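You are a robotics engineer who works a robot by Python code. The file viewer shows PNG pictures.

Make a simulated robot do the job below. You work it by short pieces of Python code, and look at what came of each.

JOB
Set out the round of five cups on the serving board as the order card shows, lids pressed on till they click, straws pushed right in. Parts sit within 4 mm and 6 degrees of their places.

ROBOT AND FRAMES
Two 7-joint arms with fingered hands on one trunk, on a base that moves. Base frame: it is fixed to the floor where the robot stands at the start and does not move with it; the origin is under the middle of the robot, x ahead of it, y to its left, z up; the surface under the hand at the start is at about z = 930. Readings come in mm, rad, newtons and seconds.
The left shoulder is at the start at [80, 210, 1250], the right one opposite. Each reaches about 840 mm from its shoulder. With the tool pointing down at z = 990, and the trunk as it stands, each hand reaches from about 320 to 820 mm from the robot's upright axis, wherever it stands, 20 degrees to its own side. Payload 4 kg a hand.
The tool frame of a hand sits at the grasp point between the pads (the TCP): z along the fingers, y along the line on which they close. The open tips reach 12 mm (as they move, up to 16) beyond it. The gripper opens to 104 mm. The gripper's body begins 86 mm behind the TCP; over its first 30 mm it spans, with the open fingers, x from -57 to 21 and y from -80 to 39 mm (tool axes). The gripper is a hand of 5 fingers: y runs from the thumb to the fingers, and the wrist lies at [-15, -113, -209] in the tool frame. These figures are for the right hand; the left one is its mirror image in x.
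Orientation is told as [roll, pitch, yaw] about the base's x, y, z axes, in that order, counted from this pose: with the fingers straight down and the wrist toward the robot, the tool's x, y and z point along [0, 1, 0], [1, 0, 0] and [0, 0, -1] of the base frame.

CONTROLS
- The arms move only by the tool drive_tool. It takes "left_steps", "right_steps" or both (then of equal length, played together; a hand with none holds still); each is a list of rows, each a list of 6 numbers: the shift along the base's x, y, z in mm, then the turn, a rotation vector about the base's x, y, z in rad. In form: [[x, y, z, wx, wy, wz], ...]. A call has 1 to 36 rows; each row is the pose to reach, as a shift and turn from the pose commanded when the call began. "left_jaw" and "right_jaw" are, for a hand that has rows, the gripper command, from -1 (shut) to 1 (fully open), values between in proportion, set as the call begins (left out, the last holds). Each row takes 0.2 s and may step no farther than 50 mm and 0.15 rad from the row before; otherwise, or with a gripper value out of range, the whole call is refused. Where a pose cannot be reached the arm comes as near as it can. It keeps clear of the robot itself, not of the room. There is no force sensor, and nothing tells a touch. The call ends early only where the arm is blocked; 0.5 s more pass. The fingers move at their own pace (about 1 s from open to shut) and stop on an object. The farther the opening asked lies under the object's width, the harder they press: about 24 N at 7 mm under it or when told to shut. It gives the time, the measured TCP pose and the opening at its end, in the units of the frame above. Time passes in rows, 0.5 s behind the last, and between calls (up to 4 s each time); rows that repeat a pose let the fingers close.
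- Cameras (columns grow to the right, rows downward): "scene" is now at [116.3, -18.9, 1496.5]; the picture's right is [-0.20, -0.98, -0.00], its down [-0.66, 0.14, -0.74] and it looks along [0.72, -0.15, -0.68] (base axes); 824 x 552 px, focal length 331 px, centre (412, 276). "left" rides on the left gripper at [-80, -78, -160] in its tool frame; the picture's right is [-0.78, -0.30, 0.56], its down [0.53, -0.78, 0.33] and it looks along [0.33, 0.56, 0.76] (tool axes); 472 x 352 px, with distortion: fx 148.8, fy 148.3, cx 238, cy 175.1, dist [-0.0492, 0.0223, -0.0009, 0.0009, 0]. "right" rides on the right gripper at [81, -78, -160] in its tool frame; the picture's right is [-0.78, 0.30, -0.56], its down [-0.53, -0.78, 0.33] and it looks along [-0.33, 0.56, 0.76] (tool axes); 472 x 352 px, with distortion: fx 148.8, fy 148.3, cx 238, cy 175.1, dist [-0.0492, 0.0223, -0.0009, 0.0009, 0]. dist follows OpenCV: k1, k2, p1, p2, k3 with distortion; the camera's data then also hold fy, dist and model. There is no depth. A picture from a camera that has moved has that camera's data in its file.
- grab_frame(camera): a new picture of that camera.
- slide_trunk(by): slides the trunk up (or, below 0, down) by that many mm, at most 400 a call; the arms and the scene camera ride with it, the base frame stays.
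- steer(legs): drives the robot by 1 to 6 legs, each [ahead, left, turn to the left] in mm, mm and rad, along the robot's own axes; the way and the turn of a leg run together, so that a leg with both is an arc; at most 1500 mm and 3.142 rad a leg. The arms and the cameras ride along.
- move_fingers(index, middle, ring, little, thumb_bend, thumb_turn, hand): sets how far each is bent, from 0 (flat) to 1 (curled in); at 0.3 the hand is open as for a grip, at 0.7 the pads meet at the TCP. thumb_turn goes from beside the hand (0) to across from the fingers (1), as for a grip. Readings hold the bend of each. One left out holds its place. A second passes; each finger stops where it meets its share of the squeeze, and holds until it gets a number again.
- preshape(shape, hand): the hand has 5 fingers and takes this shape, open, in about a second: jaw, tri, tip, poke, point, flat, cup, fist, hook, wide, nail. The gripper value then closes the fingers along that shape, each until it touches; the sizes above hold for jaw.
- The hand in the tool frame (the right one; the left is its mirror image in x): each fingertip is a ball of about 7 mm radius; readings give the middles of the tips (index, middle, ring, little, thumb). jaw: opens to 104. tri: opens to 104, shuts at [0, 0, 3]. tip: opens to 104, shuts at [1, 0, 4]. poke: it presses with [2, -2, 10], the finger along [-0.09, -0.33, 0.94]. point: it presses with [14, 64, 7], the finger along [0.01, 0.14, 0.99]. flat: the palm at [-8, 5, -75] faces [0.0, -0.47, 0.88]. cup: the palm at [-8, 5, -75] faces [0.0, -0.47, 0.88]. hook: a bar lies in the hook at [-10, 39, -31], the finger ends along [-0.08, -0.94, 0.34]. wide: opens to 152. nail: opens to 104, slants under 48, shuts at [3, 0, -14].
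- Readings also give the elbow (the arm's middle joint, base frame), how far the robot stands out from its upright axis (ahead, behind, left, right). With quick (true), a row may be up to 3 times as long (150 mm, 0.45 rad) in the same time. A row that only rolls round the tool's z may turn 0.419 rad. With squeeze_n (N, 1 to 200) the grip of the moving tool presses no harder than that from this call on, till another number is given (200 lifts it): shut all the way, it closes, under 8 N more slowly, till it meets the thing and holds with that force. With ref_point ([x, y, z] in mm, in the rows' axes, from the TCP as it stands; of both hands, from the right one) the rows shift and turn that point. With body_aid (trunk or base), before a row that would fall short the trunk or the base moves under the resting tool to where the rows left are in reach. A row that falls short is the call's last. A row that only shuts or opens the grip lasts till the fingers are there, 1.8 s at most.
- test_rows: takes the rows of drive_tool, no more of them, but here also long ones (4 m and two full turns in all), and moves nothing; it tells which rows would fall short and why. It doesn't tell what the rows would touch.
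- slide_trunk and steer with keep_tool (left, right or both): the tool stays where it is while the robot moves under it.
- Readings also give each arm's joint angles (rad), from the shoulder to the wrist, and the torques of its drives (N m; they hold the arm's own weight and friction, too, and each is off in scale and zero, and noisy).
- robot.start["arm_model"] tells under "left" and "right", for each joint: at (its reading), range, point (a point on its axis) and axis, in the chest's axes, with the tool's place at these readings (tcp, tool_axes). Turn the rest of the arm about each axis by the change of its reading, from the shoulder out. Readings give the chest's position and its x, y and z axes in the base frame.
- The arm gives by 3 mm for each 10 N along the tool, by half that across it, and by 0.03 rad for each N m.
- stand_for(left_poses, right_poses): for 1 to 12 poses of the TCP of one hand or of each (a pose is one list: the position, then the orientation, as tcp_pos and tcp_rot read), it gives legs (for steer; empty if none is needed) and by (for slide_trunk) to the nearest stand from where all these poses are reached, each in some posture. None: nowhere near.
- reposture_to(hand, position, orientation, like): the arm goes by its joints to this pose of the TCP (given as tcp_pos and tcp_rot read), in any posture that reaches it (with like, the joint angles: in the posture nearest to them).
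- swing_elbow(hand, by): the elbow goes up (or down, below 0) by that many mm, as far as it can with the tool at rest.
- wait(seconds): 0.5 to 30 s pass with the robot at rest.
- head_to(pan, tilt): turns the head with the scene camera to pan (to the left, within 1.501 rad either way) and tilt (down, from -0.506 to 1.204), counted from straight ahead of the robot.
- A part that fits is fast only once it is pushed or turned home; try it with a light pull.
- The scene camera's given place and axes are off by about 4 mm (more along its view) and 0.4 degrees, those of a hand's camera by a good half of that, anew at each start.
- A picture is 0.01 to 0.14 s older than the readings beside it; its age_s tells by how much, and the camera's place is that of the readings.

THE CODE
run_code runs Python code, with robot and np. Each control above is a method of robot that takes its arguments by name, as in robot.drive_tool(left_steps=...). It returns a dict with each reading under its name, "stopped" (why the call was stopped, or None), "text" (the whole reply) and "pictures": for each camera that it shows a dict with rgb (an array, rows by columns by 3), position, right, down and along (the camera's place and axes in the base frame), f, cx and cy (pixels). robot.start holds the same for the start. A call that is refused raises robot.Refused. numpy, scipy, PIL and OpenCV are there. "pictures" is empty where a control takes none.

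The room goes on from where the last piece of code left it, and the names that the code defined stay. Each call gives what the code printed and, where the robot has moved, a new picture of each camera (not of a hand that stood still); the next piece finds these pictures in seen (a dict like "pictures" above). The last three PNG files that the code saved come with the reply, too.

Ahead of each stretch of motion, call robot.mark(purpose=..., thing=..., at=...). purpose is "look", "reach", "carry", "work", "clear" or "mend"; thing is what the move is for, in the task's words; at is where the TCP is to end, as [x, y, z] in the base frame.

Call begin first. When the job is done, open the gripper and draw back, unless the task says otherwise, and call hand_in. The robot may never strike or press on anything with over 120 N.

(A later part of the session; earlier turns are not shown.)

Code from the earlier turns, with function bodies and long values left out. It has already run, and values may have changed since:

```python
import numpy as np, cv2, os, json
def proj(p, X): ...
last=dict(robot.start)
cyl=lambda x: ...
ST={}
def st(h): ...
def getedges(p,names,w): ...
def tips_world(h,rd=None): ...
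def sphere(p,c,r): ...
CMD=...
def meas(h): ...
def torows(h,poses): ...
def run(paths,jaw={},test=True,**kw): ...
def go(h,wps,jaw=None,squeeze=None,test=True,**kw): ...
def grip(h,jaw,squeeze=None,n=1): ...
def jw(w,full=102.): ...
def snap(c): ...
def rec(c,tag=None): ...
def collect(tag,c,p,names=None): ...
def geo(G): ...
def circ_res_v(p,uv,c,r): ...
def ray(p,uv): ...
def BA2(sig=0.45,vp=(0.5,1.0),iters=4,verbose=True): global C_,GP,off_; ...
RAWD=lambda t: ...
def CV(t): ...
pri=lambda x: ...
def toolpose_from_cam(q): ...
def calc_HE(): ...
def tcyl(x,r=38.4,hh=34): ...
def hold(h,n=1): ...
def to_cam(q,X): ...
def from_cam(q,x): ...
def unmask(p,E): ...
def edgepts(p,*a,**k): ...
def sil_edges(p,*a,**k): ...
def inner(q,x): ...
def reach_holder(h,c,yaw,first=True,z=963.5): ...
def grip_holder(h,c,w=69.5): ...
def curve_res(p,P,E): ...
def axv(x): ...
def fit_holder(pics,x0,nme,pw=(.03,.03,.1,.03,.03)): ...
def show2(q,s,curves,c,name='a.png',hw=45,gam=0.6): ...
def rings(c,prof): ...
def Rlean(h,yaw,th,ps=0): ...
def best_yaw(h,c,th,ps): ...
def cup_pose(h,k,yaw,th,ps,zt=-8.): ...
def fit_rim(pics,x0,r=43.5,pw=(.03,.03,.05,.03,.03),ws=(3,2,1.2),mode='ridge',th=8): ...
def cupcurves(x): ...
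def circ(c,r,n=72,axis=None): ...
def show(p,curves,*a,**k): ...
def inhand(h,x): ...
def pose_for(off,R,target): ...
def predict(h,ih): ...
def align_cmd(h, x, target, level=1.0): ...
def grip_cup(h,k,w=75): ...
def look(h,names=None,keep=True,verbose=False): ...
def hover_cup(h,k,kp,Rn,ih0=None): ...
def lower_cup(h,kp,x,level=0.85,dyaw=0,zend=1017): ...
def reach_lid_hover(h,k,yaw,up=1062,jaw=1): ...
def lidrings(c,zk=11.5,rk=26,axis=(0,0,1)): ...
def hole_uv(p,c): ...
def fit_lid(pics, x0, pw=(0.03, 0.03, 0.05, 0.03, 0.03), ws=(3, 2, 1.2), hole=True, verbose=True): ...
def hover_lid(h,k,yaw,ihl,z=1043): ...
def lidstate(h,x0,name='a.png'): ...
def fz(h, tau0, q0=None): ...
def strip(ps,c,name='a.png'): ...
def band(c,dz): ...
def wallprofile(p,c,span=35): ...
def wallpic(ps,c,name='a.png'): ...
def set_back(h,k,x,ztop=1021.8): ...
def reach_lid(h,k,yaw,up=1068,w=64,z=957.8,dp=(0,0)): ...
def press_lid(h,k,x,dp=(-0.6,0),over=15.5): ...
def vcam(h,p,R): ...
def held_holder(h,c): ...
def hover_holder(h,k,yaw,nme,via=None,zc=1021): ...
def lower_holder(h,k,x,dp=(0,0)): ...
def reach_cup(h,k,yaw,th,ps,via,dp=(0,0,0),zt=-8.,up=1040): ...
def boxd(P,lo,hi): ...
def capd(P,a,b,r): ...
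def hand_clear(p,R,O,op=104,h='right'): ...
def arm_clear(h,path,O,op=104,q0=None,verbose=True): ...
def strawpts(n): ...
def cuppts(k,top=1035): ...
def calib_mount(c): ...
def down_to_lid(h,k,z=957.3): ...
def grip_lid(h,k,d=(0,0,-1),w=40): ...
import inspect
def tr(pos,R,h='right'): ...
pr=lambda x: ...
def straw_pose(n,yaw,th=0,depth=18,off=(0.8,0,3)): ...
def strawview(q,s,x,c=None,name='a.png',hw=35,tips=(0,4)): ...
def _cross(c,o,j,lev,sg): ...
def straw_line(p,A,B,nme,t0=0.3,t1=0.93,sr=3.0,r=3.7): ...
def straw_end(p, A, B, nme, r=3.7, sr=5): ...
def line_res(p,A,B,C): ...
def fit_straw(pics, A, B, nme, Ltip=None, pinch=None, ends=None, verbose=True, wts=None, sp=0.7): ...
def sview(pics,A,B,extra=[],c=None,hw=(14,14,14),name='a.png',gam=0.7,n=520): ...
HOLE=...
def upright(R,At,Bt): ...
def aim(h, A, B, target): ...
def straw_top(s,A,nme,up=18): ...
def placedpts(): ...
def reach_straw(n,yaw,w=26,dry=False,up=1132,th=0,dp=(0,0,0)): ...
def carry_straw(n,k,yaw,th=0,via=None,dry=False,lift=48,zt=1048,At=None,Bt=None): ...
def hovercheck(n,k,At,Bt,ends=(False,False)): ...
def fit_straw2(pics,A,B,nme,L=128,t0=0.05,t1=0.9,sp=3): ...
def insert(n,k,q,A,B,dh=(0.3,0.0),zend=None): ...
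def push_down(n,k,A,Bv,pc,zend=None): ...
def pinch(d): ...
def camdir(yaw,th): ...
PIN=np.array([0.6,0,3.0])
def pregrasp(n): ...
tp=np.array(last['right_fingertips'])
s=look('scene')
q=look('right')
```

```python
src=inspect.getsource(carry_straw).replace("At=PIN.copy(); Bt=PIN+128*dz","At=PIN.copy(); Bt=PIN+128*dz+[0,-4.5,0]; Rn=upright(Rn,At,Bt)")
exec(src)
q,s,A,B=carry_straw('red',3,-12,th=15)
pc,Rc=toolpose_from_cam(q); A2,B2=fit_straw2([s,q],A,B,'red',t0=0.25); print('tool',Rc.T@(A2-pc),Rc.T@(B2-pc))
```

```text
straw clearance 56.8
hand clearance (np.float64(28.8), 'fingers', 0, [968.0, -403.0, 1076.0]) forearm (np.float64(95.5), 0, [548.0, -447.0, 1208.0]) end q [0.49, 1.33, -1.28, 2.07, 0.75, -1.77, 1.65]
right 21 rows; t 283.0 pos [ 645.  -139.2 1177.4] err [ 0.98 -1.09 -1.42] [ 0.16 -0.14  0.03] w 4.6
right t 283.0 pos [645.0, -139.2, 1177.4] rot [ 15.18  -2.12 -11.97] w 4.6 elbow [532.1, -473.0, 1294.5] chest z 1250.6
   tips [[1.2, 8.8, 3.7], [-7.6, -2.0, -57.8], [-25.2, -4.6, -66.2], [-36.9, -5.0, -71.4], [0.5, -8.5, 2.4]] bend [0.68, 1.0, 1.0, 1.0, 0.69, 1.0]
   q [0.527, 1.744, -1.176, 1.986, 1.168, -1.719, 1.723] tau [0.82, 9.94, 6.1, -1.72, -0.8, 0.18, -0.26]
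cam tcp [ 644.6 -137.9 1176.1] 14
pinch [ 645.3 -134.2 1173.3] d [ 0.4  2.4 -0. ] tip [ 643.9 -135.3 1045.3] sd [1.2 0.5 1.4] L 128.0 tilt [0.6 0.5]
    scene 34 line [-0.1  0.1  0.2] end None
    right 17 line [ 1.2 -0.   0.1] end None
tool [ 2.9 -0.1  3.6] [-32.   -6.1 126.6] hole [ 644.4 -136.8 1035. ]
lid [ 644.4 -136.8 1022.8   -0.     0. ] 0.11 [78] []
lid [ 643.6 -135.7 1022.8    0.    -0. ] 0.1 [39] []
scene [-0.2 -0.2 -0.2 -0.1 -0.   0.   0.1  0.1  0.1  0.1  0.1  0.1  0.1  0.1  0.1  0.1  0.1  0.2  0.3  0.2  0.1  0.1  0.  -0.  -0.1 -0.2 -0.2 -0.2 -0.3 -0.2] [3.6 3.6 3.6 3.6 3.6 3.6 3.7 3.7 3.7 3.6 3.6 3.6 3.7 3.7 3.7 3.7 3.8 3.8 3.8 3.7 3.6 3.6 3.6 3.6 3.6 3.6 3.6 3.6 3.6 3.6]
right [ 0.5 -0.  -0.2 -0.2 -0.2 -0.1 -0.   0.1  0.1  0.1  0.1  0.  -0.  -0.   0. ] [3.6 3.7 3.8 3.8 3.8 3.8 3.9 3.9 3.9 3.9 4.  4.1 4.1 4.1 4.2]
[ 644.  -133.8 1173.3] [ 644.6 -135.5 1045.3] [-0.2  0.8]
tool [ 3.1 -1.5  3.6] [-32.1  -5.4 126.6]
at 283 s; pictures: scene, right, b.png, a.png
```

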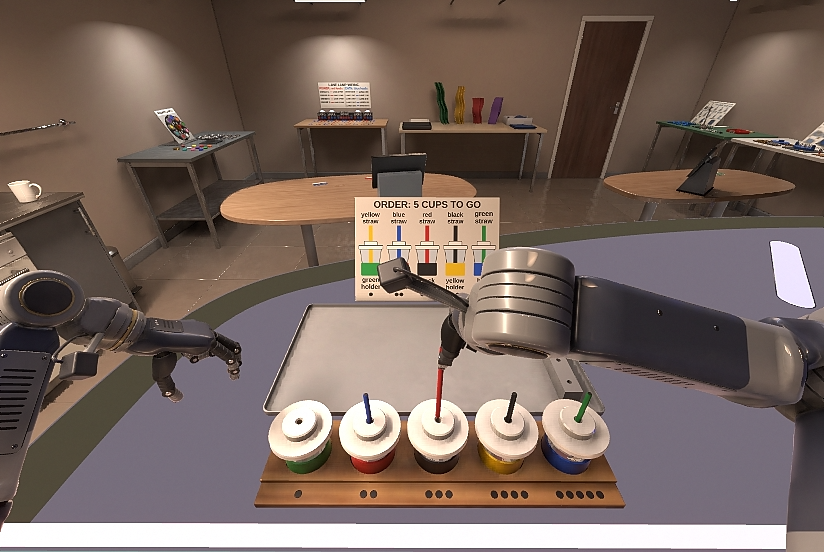

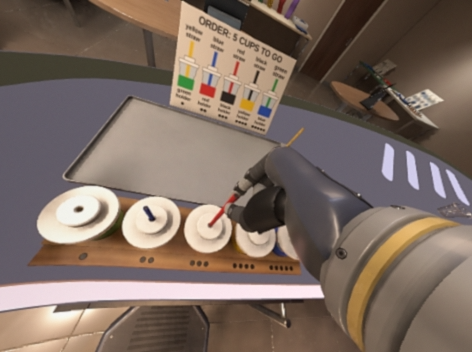

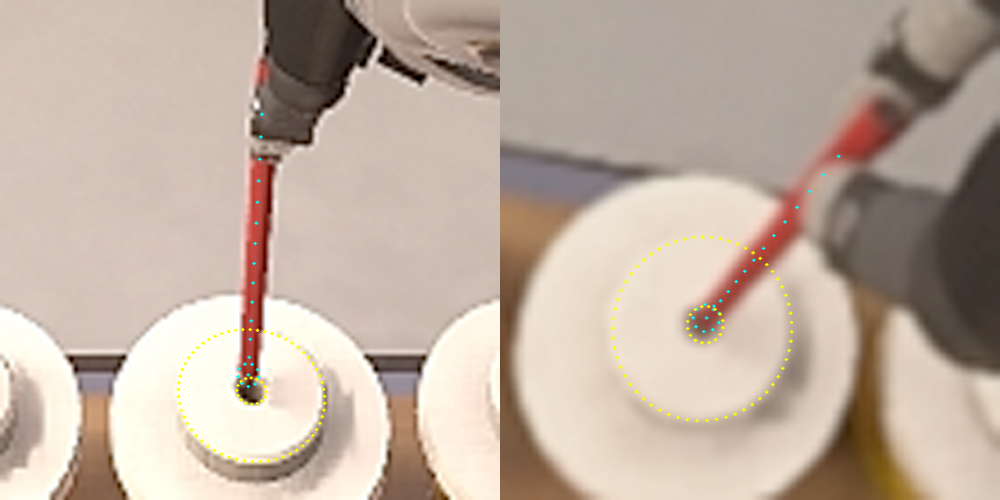

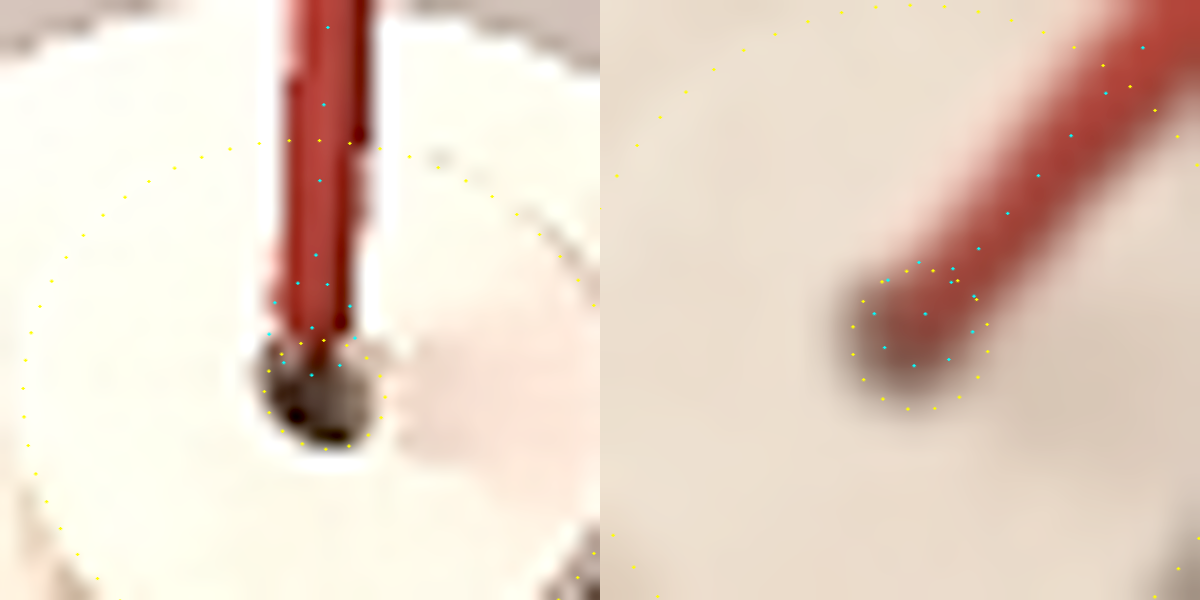

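```python
q,s=insert('red',3,q,(A+A2)/2,(B+B2)/2,dh=(0.3,0.4),zend=1076.3)
```

```text
right 5 rows; t 284.3 pos [ 643.8 -142.4 1152.9] err [-0.24 -1.83 -2.04] [-0.01  0.37  0.05] w 4.5
F [-1.5 -0.6  2.1] cam tcp [ 644.2 -142.  1153.1] 15
pinch [ 645.4 -137.8 1150.4] d [1.2 0.2 0. ] tip [ 644.5 -137.8 1048. ] sd [1.4 0.5 1.5] L 102.4 tilt [ 0.5 -0. ]
    scene 26 line [0.1 0.1 0.3] end None
    right 14 line [ 1.5 -0.2  0.3] end None
at hole [-0.3 -1.4 -5. ]
right 9 rows; t 286.4 pos [ 643.9 -141.7 1082. ] err [ 1.25 -2.18  1.16] [0.59 0.18 0.02] w 4.6
F [-3.6 -1.3  0.7]
right t 286.4 pos [643.9, -141.7, 1082.0] rot [ 16.27  -2.29 -12.03] w 4.6 elbow [528.6, -485.8, 1242.3] chest z 1252.3
   tips [[2.3, 7.5, 3.9], [-7.6, -2.0, -57.8], [-25.5, -4.6, -65.0], [-36.9, -5.0, -71.4], [0.9, -9.4, 2.9]] bend [0.69, 1.0, 1.0, 1.0, 0.69, 1.0]
   q [0.569, 1.546, -1.457, 2.093, 0.878, -1.569, 1.834] tau [1.77, 9.46, 5.02, 0.36, -0.51, 0.02, -0.26]
cam tcp [ 644.7 -139.8 1082. ] pinch [ 645.9 -135.6 1079.3] top 1093.248987118903
at 286 s; pictures: scene, right, b.png, a.png
```

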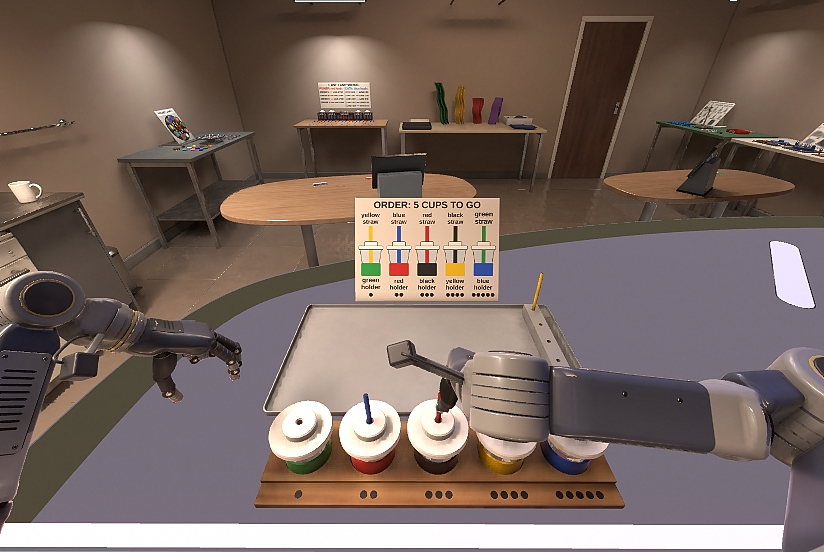

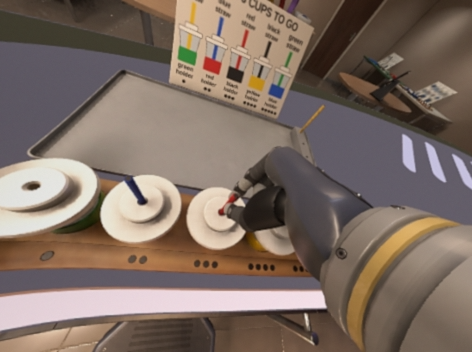

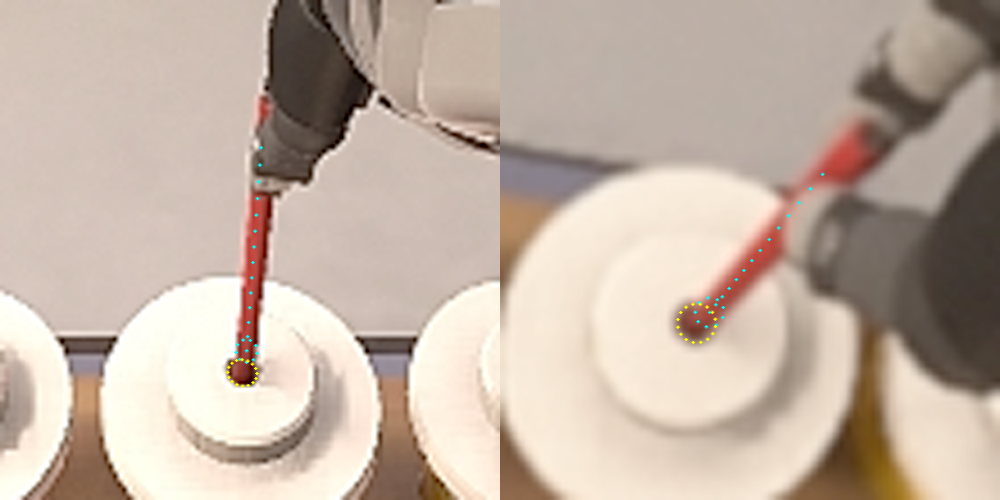

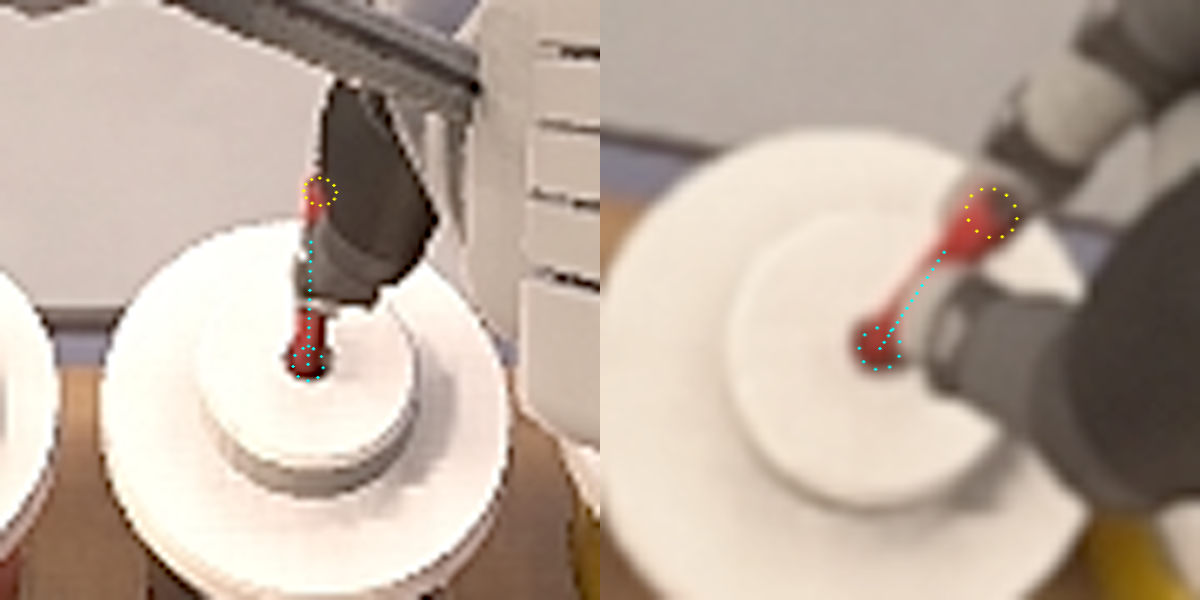

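```python
l=look('left'); print(l['position'],len(l['E']),l['d'])
cur=[np.linspace(HOLE[k],HOLE[k]+[0,0,64 if k>1 else 160],9) for k in (1,2,3)]+[circ(HOLE[1],26,40),circ(HOLE[1]-[0,0,12.2],49.6,60)]
show(l,cur,(0,0,472,352),3,'a.png',dot=True,gam=0.8);
```

```text
[ 552.8  259.2 1232.7] 9 [ 0.2 -0.1  0.3]
at 286 s; pictures: a.png
```

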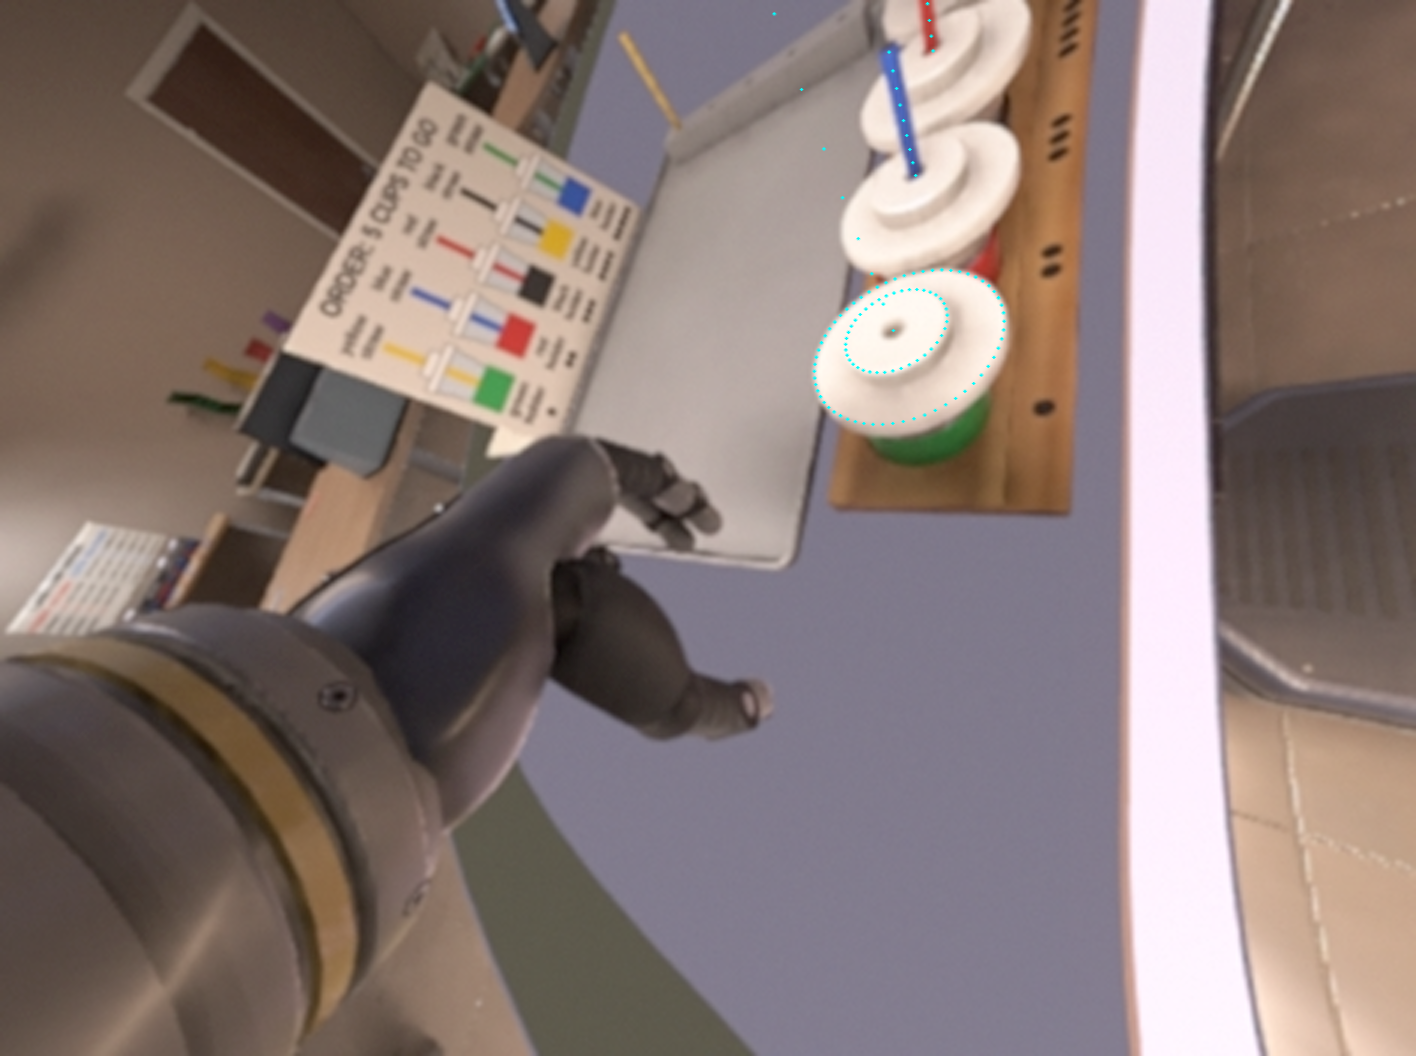

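```python
reach_straw('yellow',-55,dry=True,th=37,dp=(-0.5,0.2,0))
# the yellow straw as the left and scene cameras see it now
s=look('scene')
for p in (l,s):
    x0=ST['yellow']; C,T,W=straw_line(p,x0[:3],x0[3:6],'yellow',0.1,0.9,2); rs=line_res(p,x0[:3],x0[3:6],C); nr=np.cross(x0[:3]-p['position'],x0[3:6]-p['position']); nr/=np.linalg.norm(nr)
    print(p['cam'],np.round(np.polyval(np.polyfit(T,rs,1),[0.16,1]),2),np.round(nr,2),len(C))
```

```text
hand clearance (np.float64(8.2), 'fingers', 16, [1026.0, -400.0, 1096.0]) forearm (np.float64(180.4), 19, [552.0, -434.0, 1213.0]) end q [0.38, 1.46, -1.28, 0.45, 0.85, -0.79, 1.44]
hand clearance (np.float64(6.9), 'fingers', 0, [643.0, -140.0, 1081.0]) forearm (np.float64(79.2), 19, [552.0, -434.0, 1213.0]) end q [0.38, 1.46, -1.28, 0.45, 0.85, -0.79, 1.44]
[[ 643. -140. 1081.]
 [ 643. -140. 1098.]
 [ 646. -142. 1128.]
 [ 676. -162. 1132.]
 [ 709. -186. 1132.]
 [ 743. -209. 1132.]
 [ 777. -233. 1132.]
 [ 810. -256. 1132.]
 [ 844. -280. 1132.]
 [ 878. -303. 1132.]
 [ 912. -327. 1132.]
 [ 945. -350. 1132.]
 [ 979. -374. 1132.]
 [1007. -393. 1132.]
 [1019. -400. 1124.]
 [1024. -400. 1108.]
 [1026. -400. 1096.]
 [1027. -400. 1086.]
 [1027. -400. 1076.]
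 [1027. -400. 1068.]]
every row is in reach
right fingertips at the last pose, as now bent (base frame): [[1035.0, -405.0, 1064.0], [993.0, -423.0, 1108.0], [976.0, -432.0, 1103.0], [965.0, -438.0, 1101.0], [1025.0, -392.0, 1065.0]]
left [0.3 0.1] [0.8 0.6 0. ] 24
scene [0. 0.] [0.4 0.9 0. ] 24
at 286 s; pictures: scene
```

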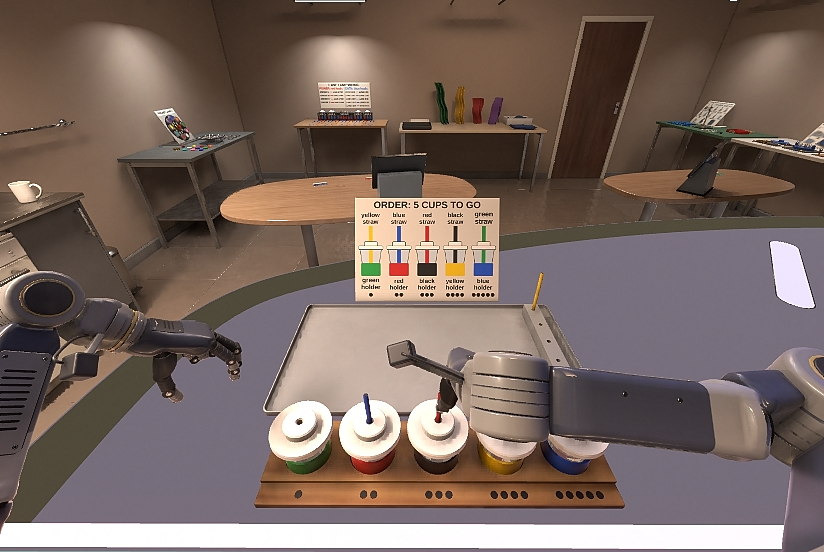

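```python
q,s=reach_straw('yellow',-55,th=37,dp=(0.3,0.3,0))
```

```text
hand clearance (np.float64(8.6), 'fingers', 16, [1027.0, -400.0, 1096.0]) forearm (np.float64(179.8), 19, [553.0, -432.0, 1214.0]) end q [0.38, 1.46, -1.28, 0.44, 0.85, -0.79, 1.44]
hand clearance (np.float64(6.9), 'fingers', 0, [643.0, -140.0, 1081.0]) forearm (np.float64(79.0), 19, [553.0, -432.0, 1214.0]) end q [0.38, 1.46, -1.28, 0.44, 0.85, -0.79, 1.44]
right 20 rows; t 292.2 pos [1029.6 -400.3 1066.6] err [ 1.92 -0.12 -1.33] [ 0.05 -0.26  0.23] w 27.1
  (unrefined right 0 [0. 0. 0.] [ 0. -0. -0.] )
across/along/up: by map [-1.4 -1.2  2.3] by reading [-1.6 -1.1  0.9]
right straw is off the map by [ 0.8 -3. ] along [ 0.9 -0.4  0. ] 11
scene straw is off the map by [-0.5 -0. ] along [ 0.8 -0.5  0. ] 20
tips [-0.2, 20.5, 4.2] [-0.1, -21.1, 3.4]
at 292 s; pictures: scene, right, a.png
```

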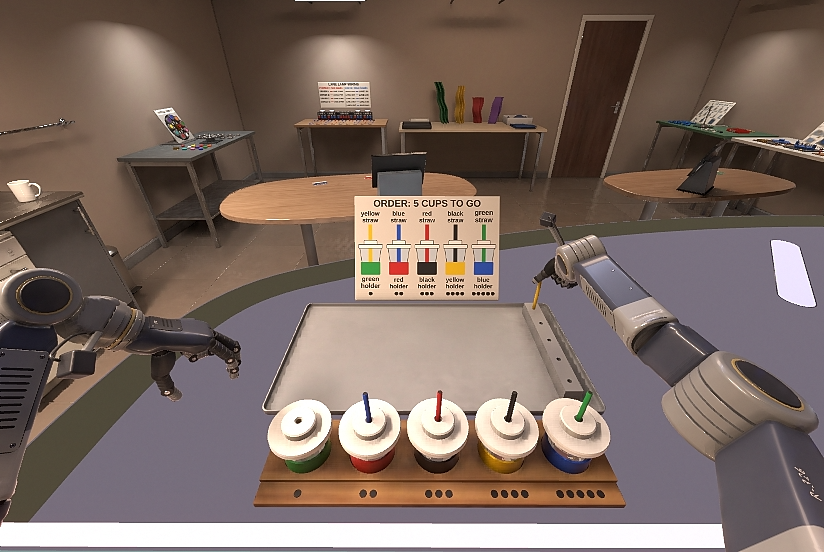

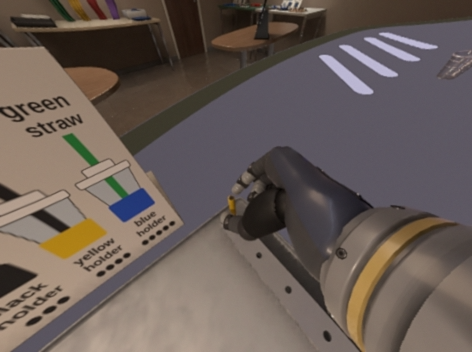

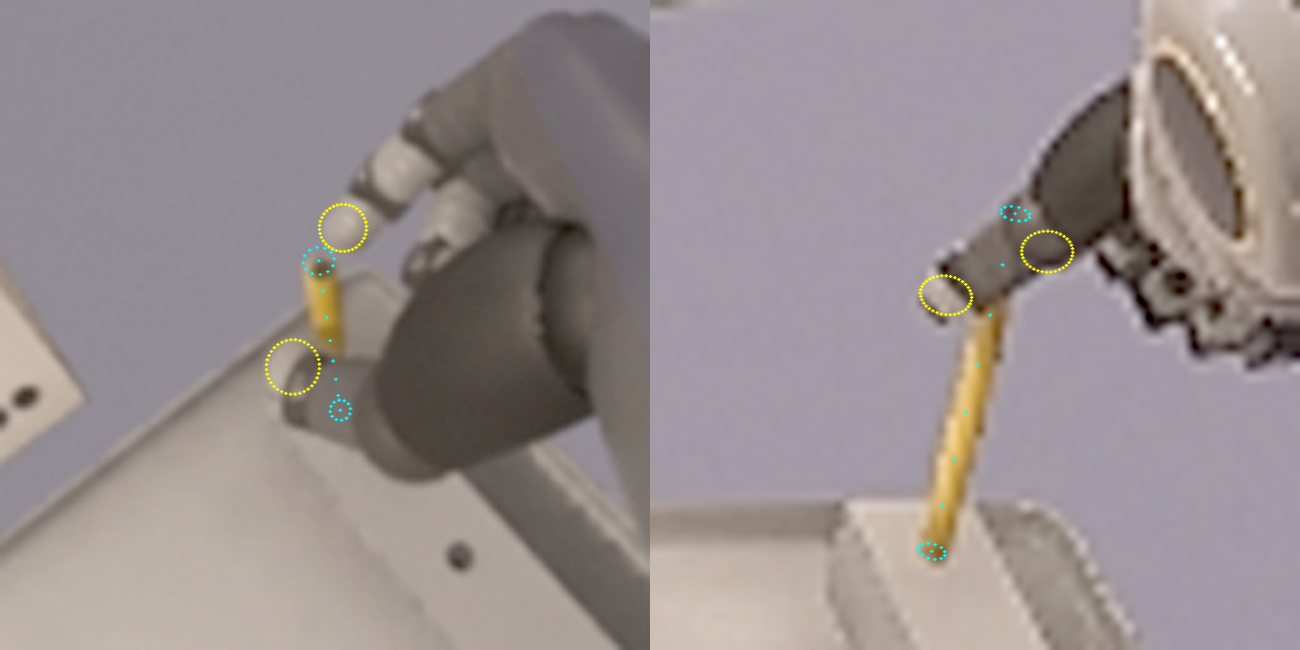

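```python
pinch(CMD['right'][1].T@(-1.0*np.array([0.82,0.57,0])))
s=look('scene'); q=look('right'); strawview(q,s,ST['yellow'],name='c.png')
carry_straw('yellow',1,10,th=37,dry=True)
```

```text
right 4 rows; t 293.4 pos [1028.7 -400.9 1066.2] err [ 1.84 -0.15 -1.73] [ 0.02 -0.42  0.11] w 1.5
tips [ 0.5 10.4  5.8] [-0.7 -9.4  3.5]
Traceback (most recent call last):
  File "code145", line 1, in <module>
    pinch(CMD['right'][1].T@(-1.0*np.array([0.82,0.57,0])))
    ~~~~~^^^^^^^^^^^^^^^^^^^^^^^^^^^^^^^^^^^^^^^^^^^^^^^^^^
  File "code133", line 4, in pinch
    if not tp[0,1]-tp[4,1]<21.5 or not 3<last['right_gripper_width']<10: raise RuntimeError('pinch')
                                                                         ^^^^^^^^^^^^^^^^^^^^^^^^^^^
RuntimeError: pinch
at 293 s; pictures: scene, right
```

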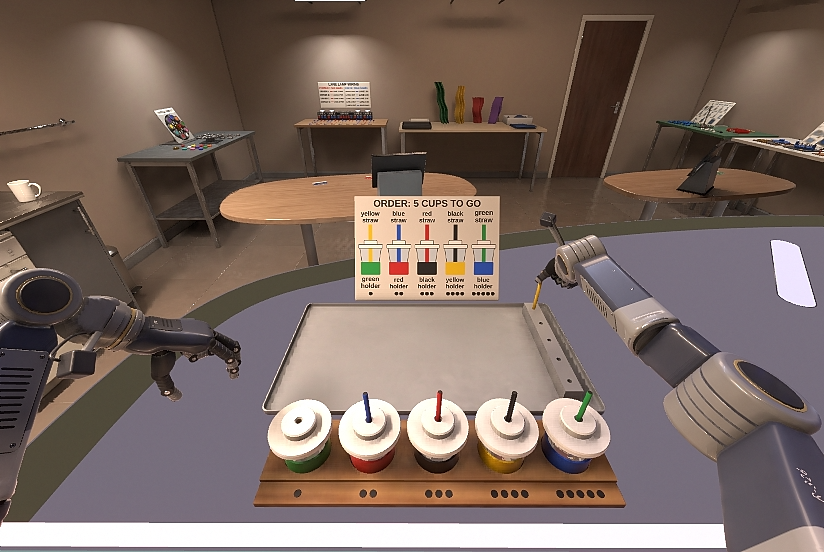

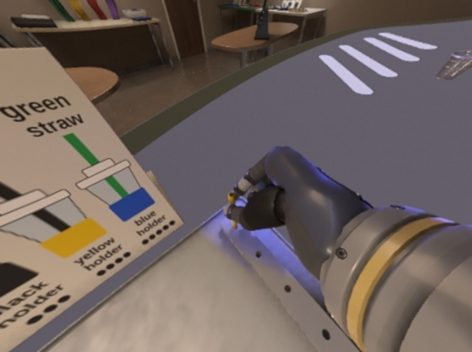

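```python
s=look('scene'); q=look('right'); l=look('left'); st('right'); strawview(q,s,ST['yellow'],name='c.png')
pc,Rc=toolpose_from_cam(q); tp=np.array(last['right_fingertips']); u=proj(q,pc)[0]
show(q,[np.linspace(ST['yellow'][:3],ST['yellow'][3:6],12),circ(ST['yellow'][:3],3.7,12),(sphere(q,pc+Rc@tp[0],6.5),(255,255,0)),(sphere(q,pc+Rc@tp[4],7),(255,255,0))],(u[0]-30,u[1]-28,u[0]+30,u[1]+38),14,'a.png',dot=True,gam=0.6)
carry_straw('yellow',1,10,th=37,dry=True)
```

```text
(unrefined right 0 [0. 0. 0.] [-0. -0. -0.] )
right t 293.4 pos [1028.7, -400.9, 1066.2] rot [ 37.36  -0.23 -54.89] w 1.5 elbow [550.6, -442.5, 1209.0] chest z 1246.7
   tips [[0.5, 10.4, 5.8], [-8.9, -4.6, -46.7], [-25.2, -7.5, -54.9], [-36.1, -8.5, -61.0], [-0.7, -9.4, 3.5]] bend [0.66, 0.93, 0.95, 0.96, 0.69, 1.0]
   q [0.403, 1.457, -1.271, 0.489, 0.829, -0.805, 1.459] tau [0.81, 17.21, 3.51, 2.49, -0.53, 0.75, -0.19]
straw clearance 63.5
hand clearance (np.float64(18.3), 'curled', 27, [631.0, 84.0, 1082.0]) forearm (np.float64(54.2), 27, [569.0, -367.0, 1190.0]) end q [0.16, 1.39, -1.45, 1.74, 0.73, -1.09, 1.77]
[[1026. -396.  945.]
 [1026. -396.  954.]
 [1026. -396.  972.]
 [1026. -395.  993.]
 [1019. -387. 1015.]
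 [1006. -372. 1042.]
 [ 990. -351. 1060.]
 [ 967. -323. 1060.]
 [ 944. -296. 1060.]
 [ 921. -268. 1060.]
 [ 899. -240. 1061.]
 [ 876. -213. 1061.]
 [ 853. -185. 1061.]
 [ 830. -157. 1061.]
 [ 808. -130. 1061.]
 [ 785. -102. 1061.]
 [ 762.  -74. 1061.]
 [ 740.  -47. 1061.]
 [ 717.  -19. 1062.]
 [ 695.    9. 1062.]
 [ 672.   36. 1062.]
 [ 654.   58. 1062.]
 [ 642.   73. 1062.]
 [ 637.   79. 1059.]
 [ 633.   83. 1053.]
 [ 631.   87. 1048.]]
every row is in reach
right fingertips at the last pose, as now bent (base frame): [[641.0, 89.0, 1078.0], [633.0, 48.0, 1113.0], [633.0, 30.0, 1109.0], [635.0, 17.0, 1108.0], [622.0, 85.0, 1078.0]]
at 293 s; pictures: scene, c.png, a.png
```

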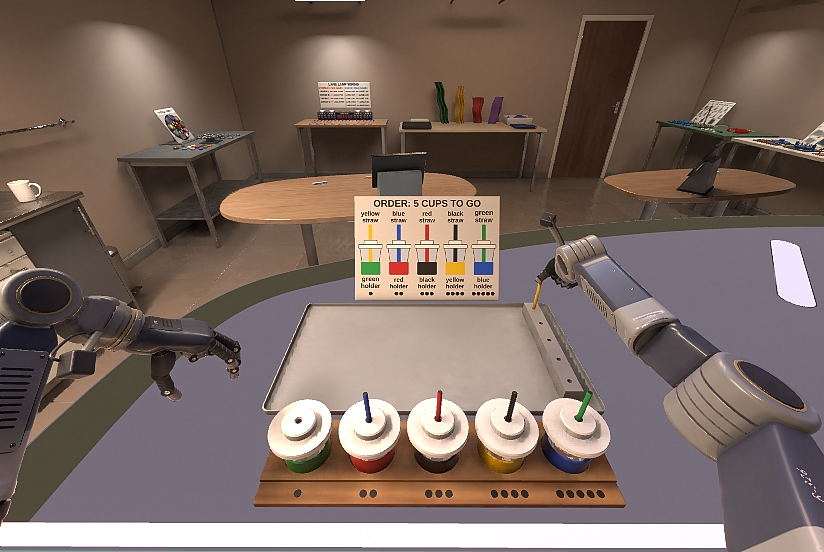

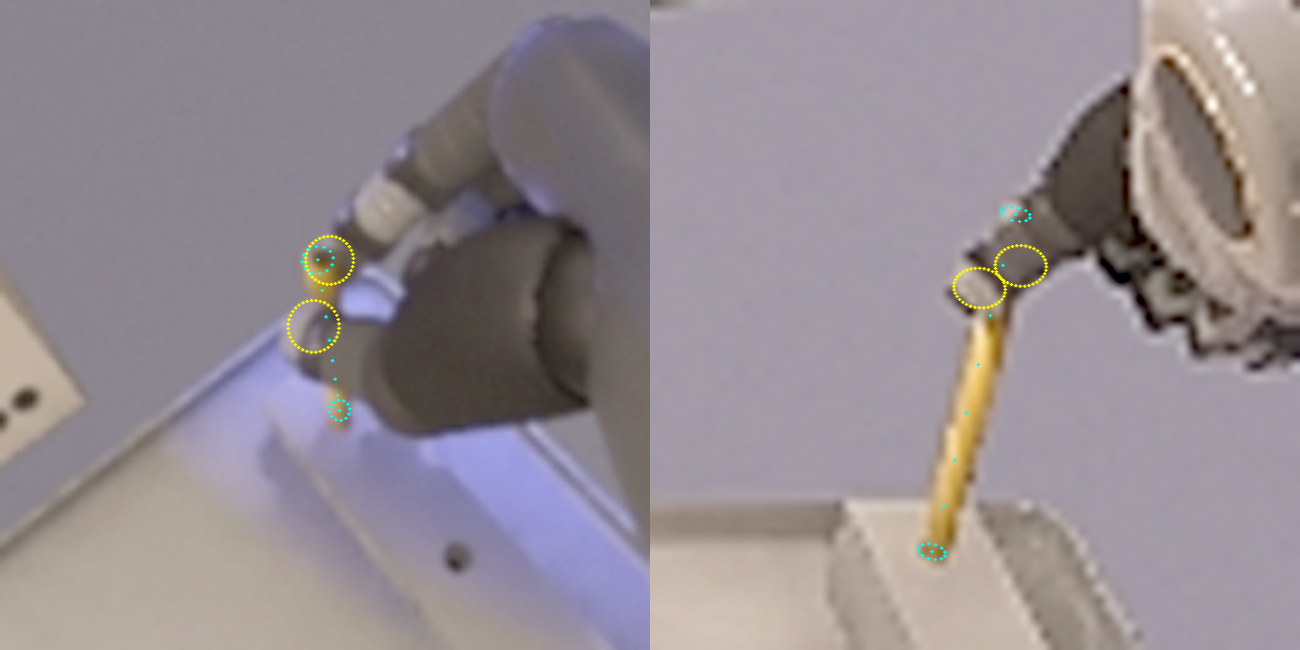

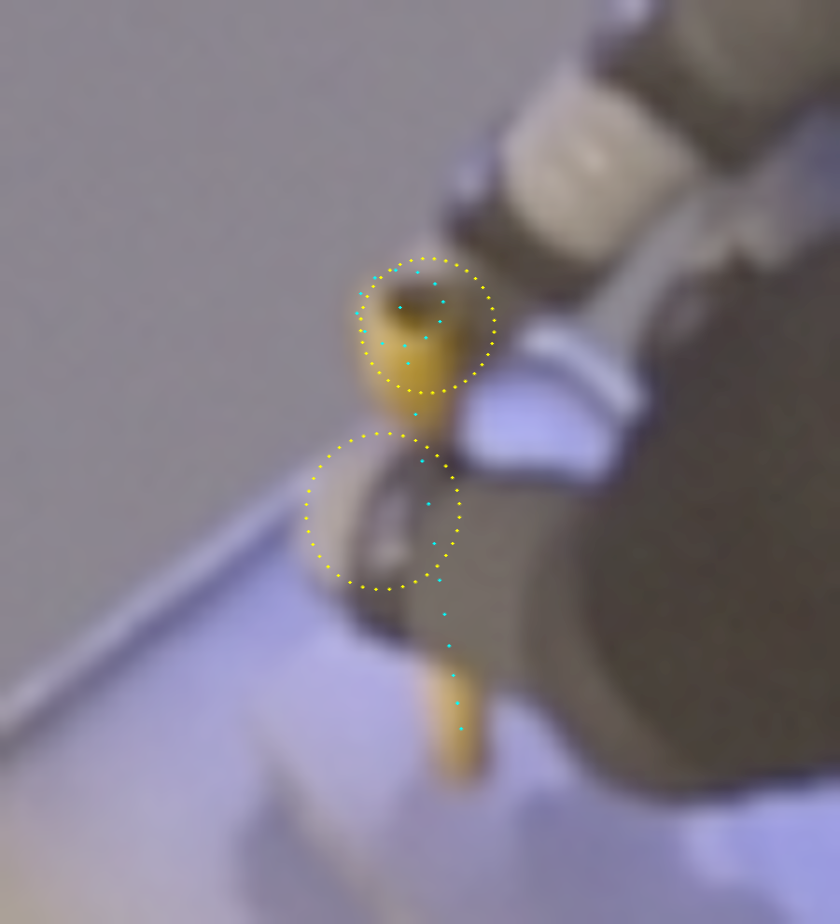

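```python
def hovercheck(n,k,At,Bt):
    h='right'; st(h); s=look('scene'); q=look(h); l=look('left'); pc,Rc=toolpose_from_cam(q); print('cam tcp',pc,len(q['E']))
    A,B=fit_straw([s,l],pc+Rc@At,pc+Rc@Bt,n,Ltip=(128,1),ends=[False,False],sp=2.0)
    print('tool',Rc.T@(A-pc),Rc.T@(B-pc),'hole',HOLE[k])
    for p in (s,l): fit_lid([p],[*HOLE[k][:2],1022.8,0,0],pw=(.05,.05,10,5,5),hole=False)
    ex=[(circ(HOLE[k]+[0,0,.4],5.2,16),(255,255,0)),(circ(HOLE[k]-[0,0,0.7],26,60),(255,255,0))]
    sview([s,l,q],A,B,ex,c=(A+B)/2,hw=(55,55,35),n=500,name='b.png'); sview([s,l,q],A,B,ex,hw=(16,14,11),n=500)
    return q,s,A,B
q,s,A,B=carry_straw('yellow',1,10,th=37)
```

```text
straw clearance 63.5
hand clearance (np.float64(18.3), 'curled', 27, [631.0, 84.0, 1082.0]) forearm (np.float64(54.2), 27, [569.0, -367.0, 1190.0]) end q [0.16, 1.39, -1.45, 1.74, 0.73, -1.09, 1.77]
right 26 rows; t 299.8 pos [ 631.6   83.5 1176.8] err [ 0.57 -0.94 -1.31] [0.47 0.38 0.16] w 6.9
right t 299.8 pos [631.6, 83.5, 1176.8] rot [37.53 -1.72 10.14] w 6.9 elbow [575.2, -361.1, 1251.6] chest z 1246.9
   tips [[2.3, 8.2, 3.1], [-8.6, -1.3, -59.6], [-25.0, -3.8, -66.5], [-37.6, -5.1, -71.0], [1.0, -10.0, 2.8]] bend [0.7, 1.0, 1.0, 1.0, 0.68, 1.0]
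   q [0.129, 1.593, -1.281, 1.705, 0.984, -1.204, 1.707] tau [1.11, 11.28, 6.87, 0.02, -0.75, 0.73, -0.22]
cam tcp [ 632.1   85.3 1178. ] 6
pinch [ 631.3   85.9 1175.9] d [-0.5 -1.6 -0.1] tip [ 635.6   89.5 1048.1] sd [0.5 0.5 2.2] L 128.0 tilt [-2.  -1.6]
    scene 34 line [-0.1 -0.  -0.1] end None
    left 65 line [-0.1  0.1 -0. ] end None
tool [-0.6 -0.8  2.1] [-76.3   0.2 105.4] hole [ 630.7   86.7 1035. ]
lid [ 630.4   86.6 1022.8   -0.    -0. ] 0.1 [80] []
lid [ 630.6   85.8 1022.8   -0.     0. ] 0.22 [63] []
at 300 s; pictures: scene, right, b.png, a.png
```

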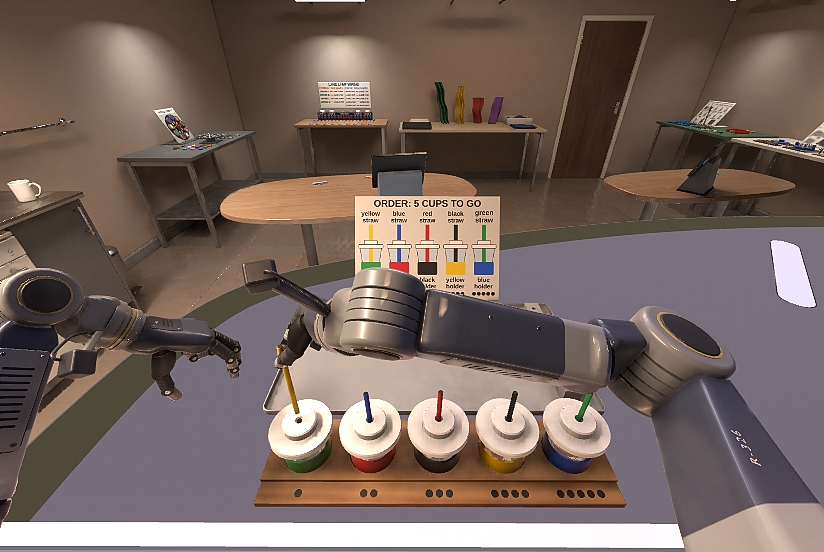

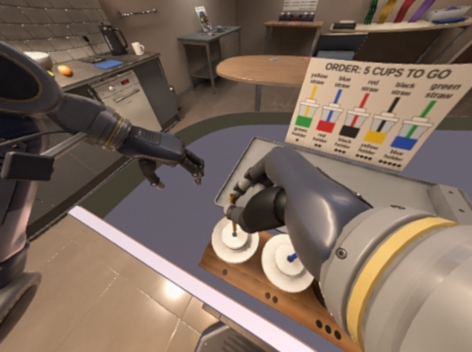

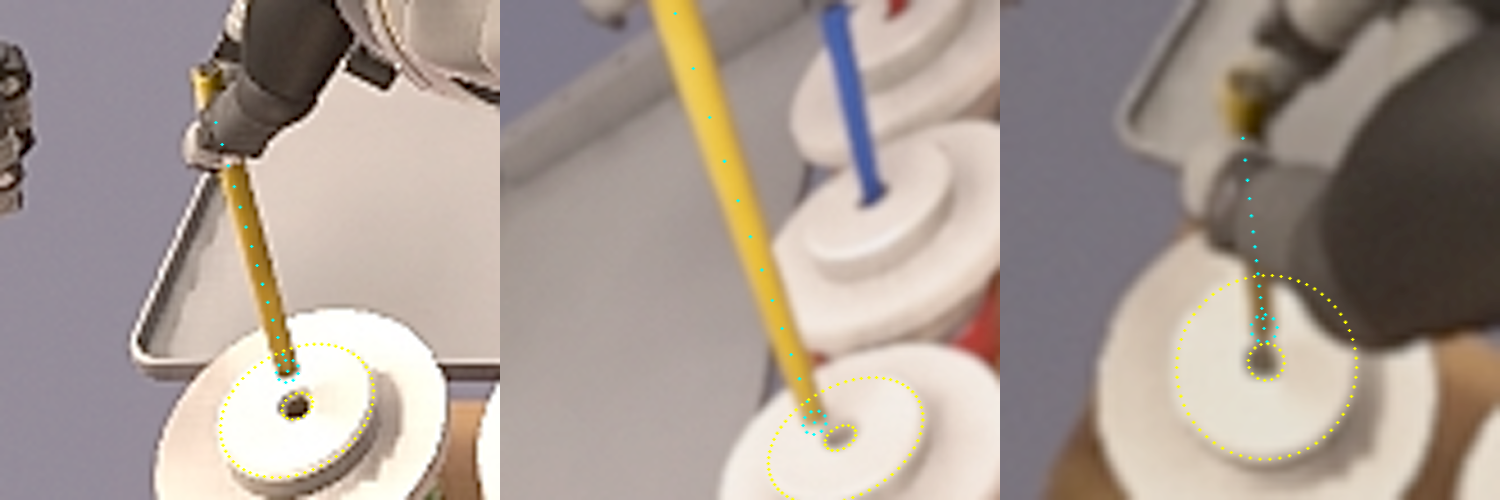

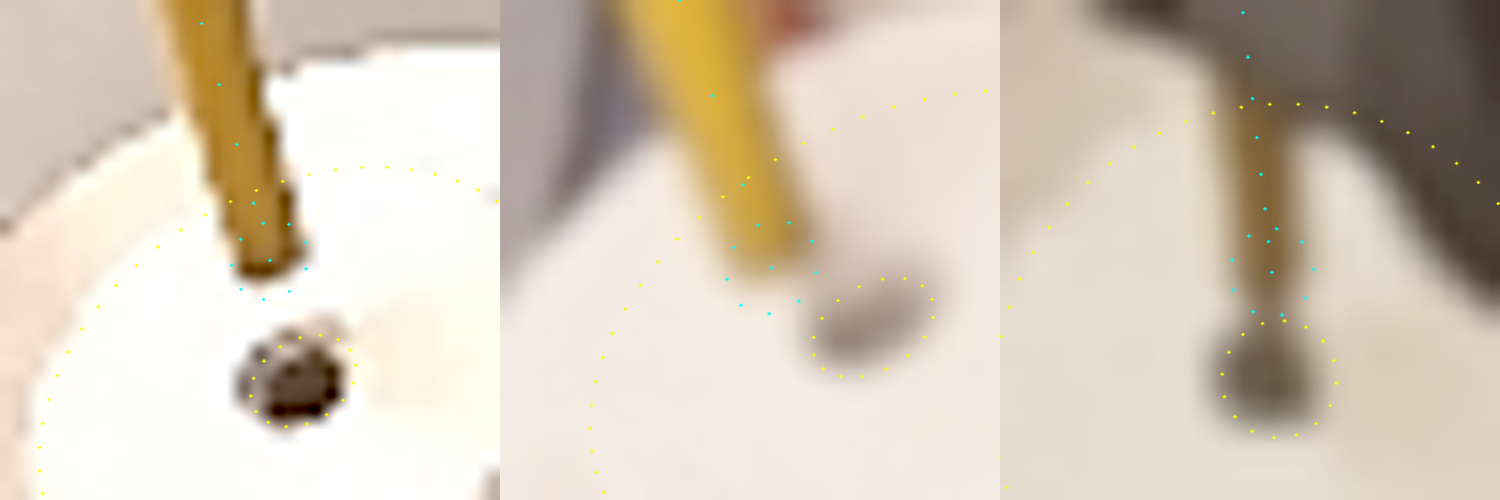

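```python
n='yellow';k=1;h='right'; pc,Rc=toolpose_from_cam(q); At,Bt=Rc.T@(A-pc),Rc.T@(B-pc); H=HOLE[k]+[0,0.5,0]
tau0=np.array(last['right_joint torques']); t1,R1=aim(h,A,B,[H[0],H[1],1042])
robot.mark(purpose='work',thing='yellow straw',at=[float(H[0]),float(H[1]),1080.])
go(h,[(t1,R1,4),(t1-[0,0,22],None)],vmax=5.5,vstart=3,vend=5,blend=1); F=fz(h,tau0)
s=look('scene'); q=look(h); l=look('left'); pc,Rc=toolpose_from_cam(q); print('F',F,'cam tcp',pc,len(q['E']))
A,Bv=fit_straw([s,l],pc+Rc@At,pc+Rc@(At+(Bt-At)*0.8),n,Ltip=(102.4,0.3),ends=[False,False],sp=2)
ex=[(circ(HOLE[k]+[0,0,.4],5.2,16),(255,255,0))]; sview([s,l,q],A,Bv,ex,c=(A+Bv)/2,hw=(55,55,35),n=500,name='b.png')
X=A+(Bv-A)*(A[2]-1030)/(A[2]-Bv[2]); print('at hole',X-H)
if F[2]<-3 or np.hypot(*(X-H)[:2])>2.2 or np.hypot(*(A-Bv)[:2])>5: raise RuntimeError('not in the hole')
q,s=push_down(n,k,A,Bv,pc,1074.5)
l=look('left'); sview([s,l],np.r_[H[:2],1099.5],HOLE[k],[(circ([*H[:2],1099.5],3.7,12),(255,255,0))],c=HOLE[k]+[0,0,35],hw=(45,45),n=600,name='c.png')
```

```text
right 6 rows; t 301.4 pos [ 631.4   85.1 1148. ] err [ 0.87 -0.69 -2.24] [0.07 0.23 0.24] w 6.3
F [ 0.1  0.8 -0.5] cam tcp [ 632.3   86.2 1149. ] 6
pinch [ 631.8   87.3 1147. ] d [ 0.5  0.5 -0. ] tip [ 630.7   86.6 1044.6] sd [0.5 0.5 2. ] L 102.4 tilt [0.6 0.3]
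    scene 28 line [-0.4  0.2  0.2] end None
    left 43 line [-0.  -0.  -0.2] end None
at hole [-0.1 -0.7 -5. ]
right 9 rows; t 303.4 pos [ 629.2   84.  1078.8] err [ 0.14 -1.21  1.03] [ 0.24 -0.1   0.41] w 6.8
F [-2.5 -3.9 -1.6]
right t 303.4 pos [629.2, 84.0, 1078.8] rot [36.21 -0.63 10.43] w 6.8 elbow [568.2, -368.0, 1197.2] chest z 1250.4
   tips [[1.3, 7.5, 3.2], [-8.6, -1.3, -59.6], [-25.0, -3.8, -66.5], [-37.6, -5.1, -71.0], [1.5, -9.7, 2.2]] bend [0.69, 1.0, 1.0, 1.0, 0.68, 1.0]
   q [0.145, 1.393, -1.461, 1.728, 0.756, -1.089, 1.77] tau [0.92, 9.77, 4.97, 0.96, -0.37, 0.07, -0.36]
cam tcp [ 630.5   85.7 1080.3] pinch [ 630.    86.8 1078.3] top 1093.965859469265
at 303 s; pictures: scene, right, b.png, a.png, c.png
```

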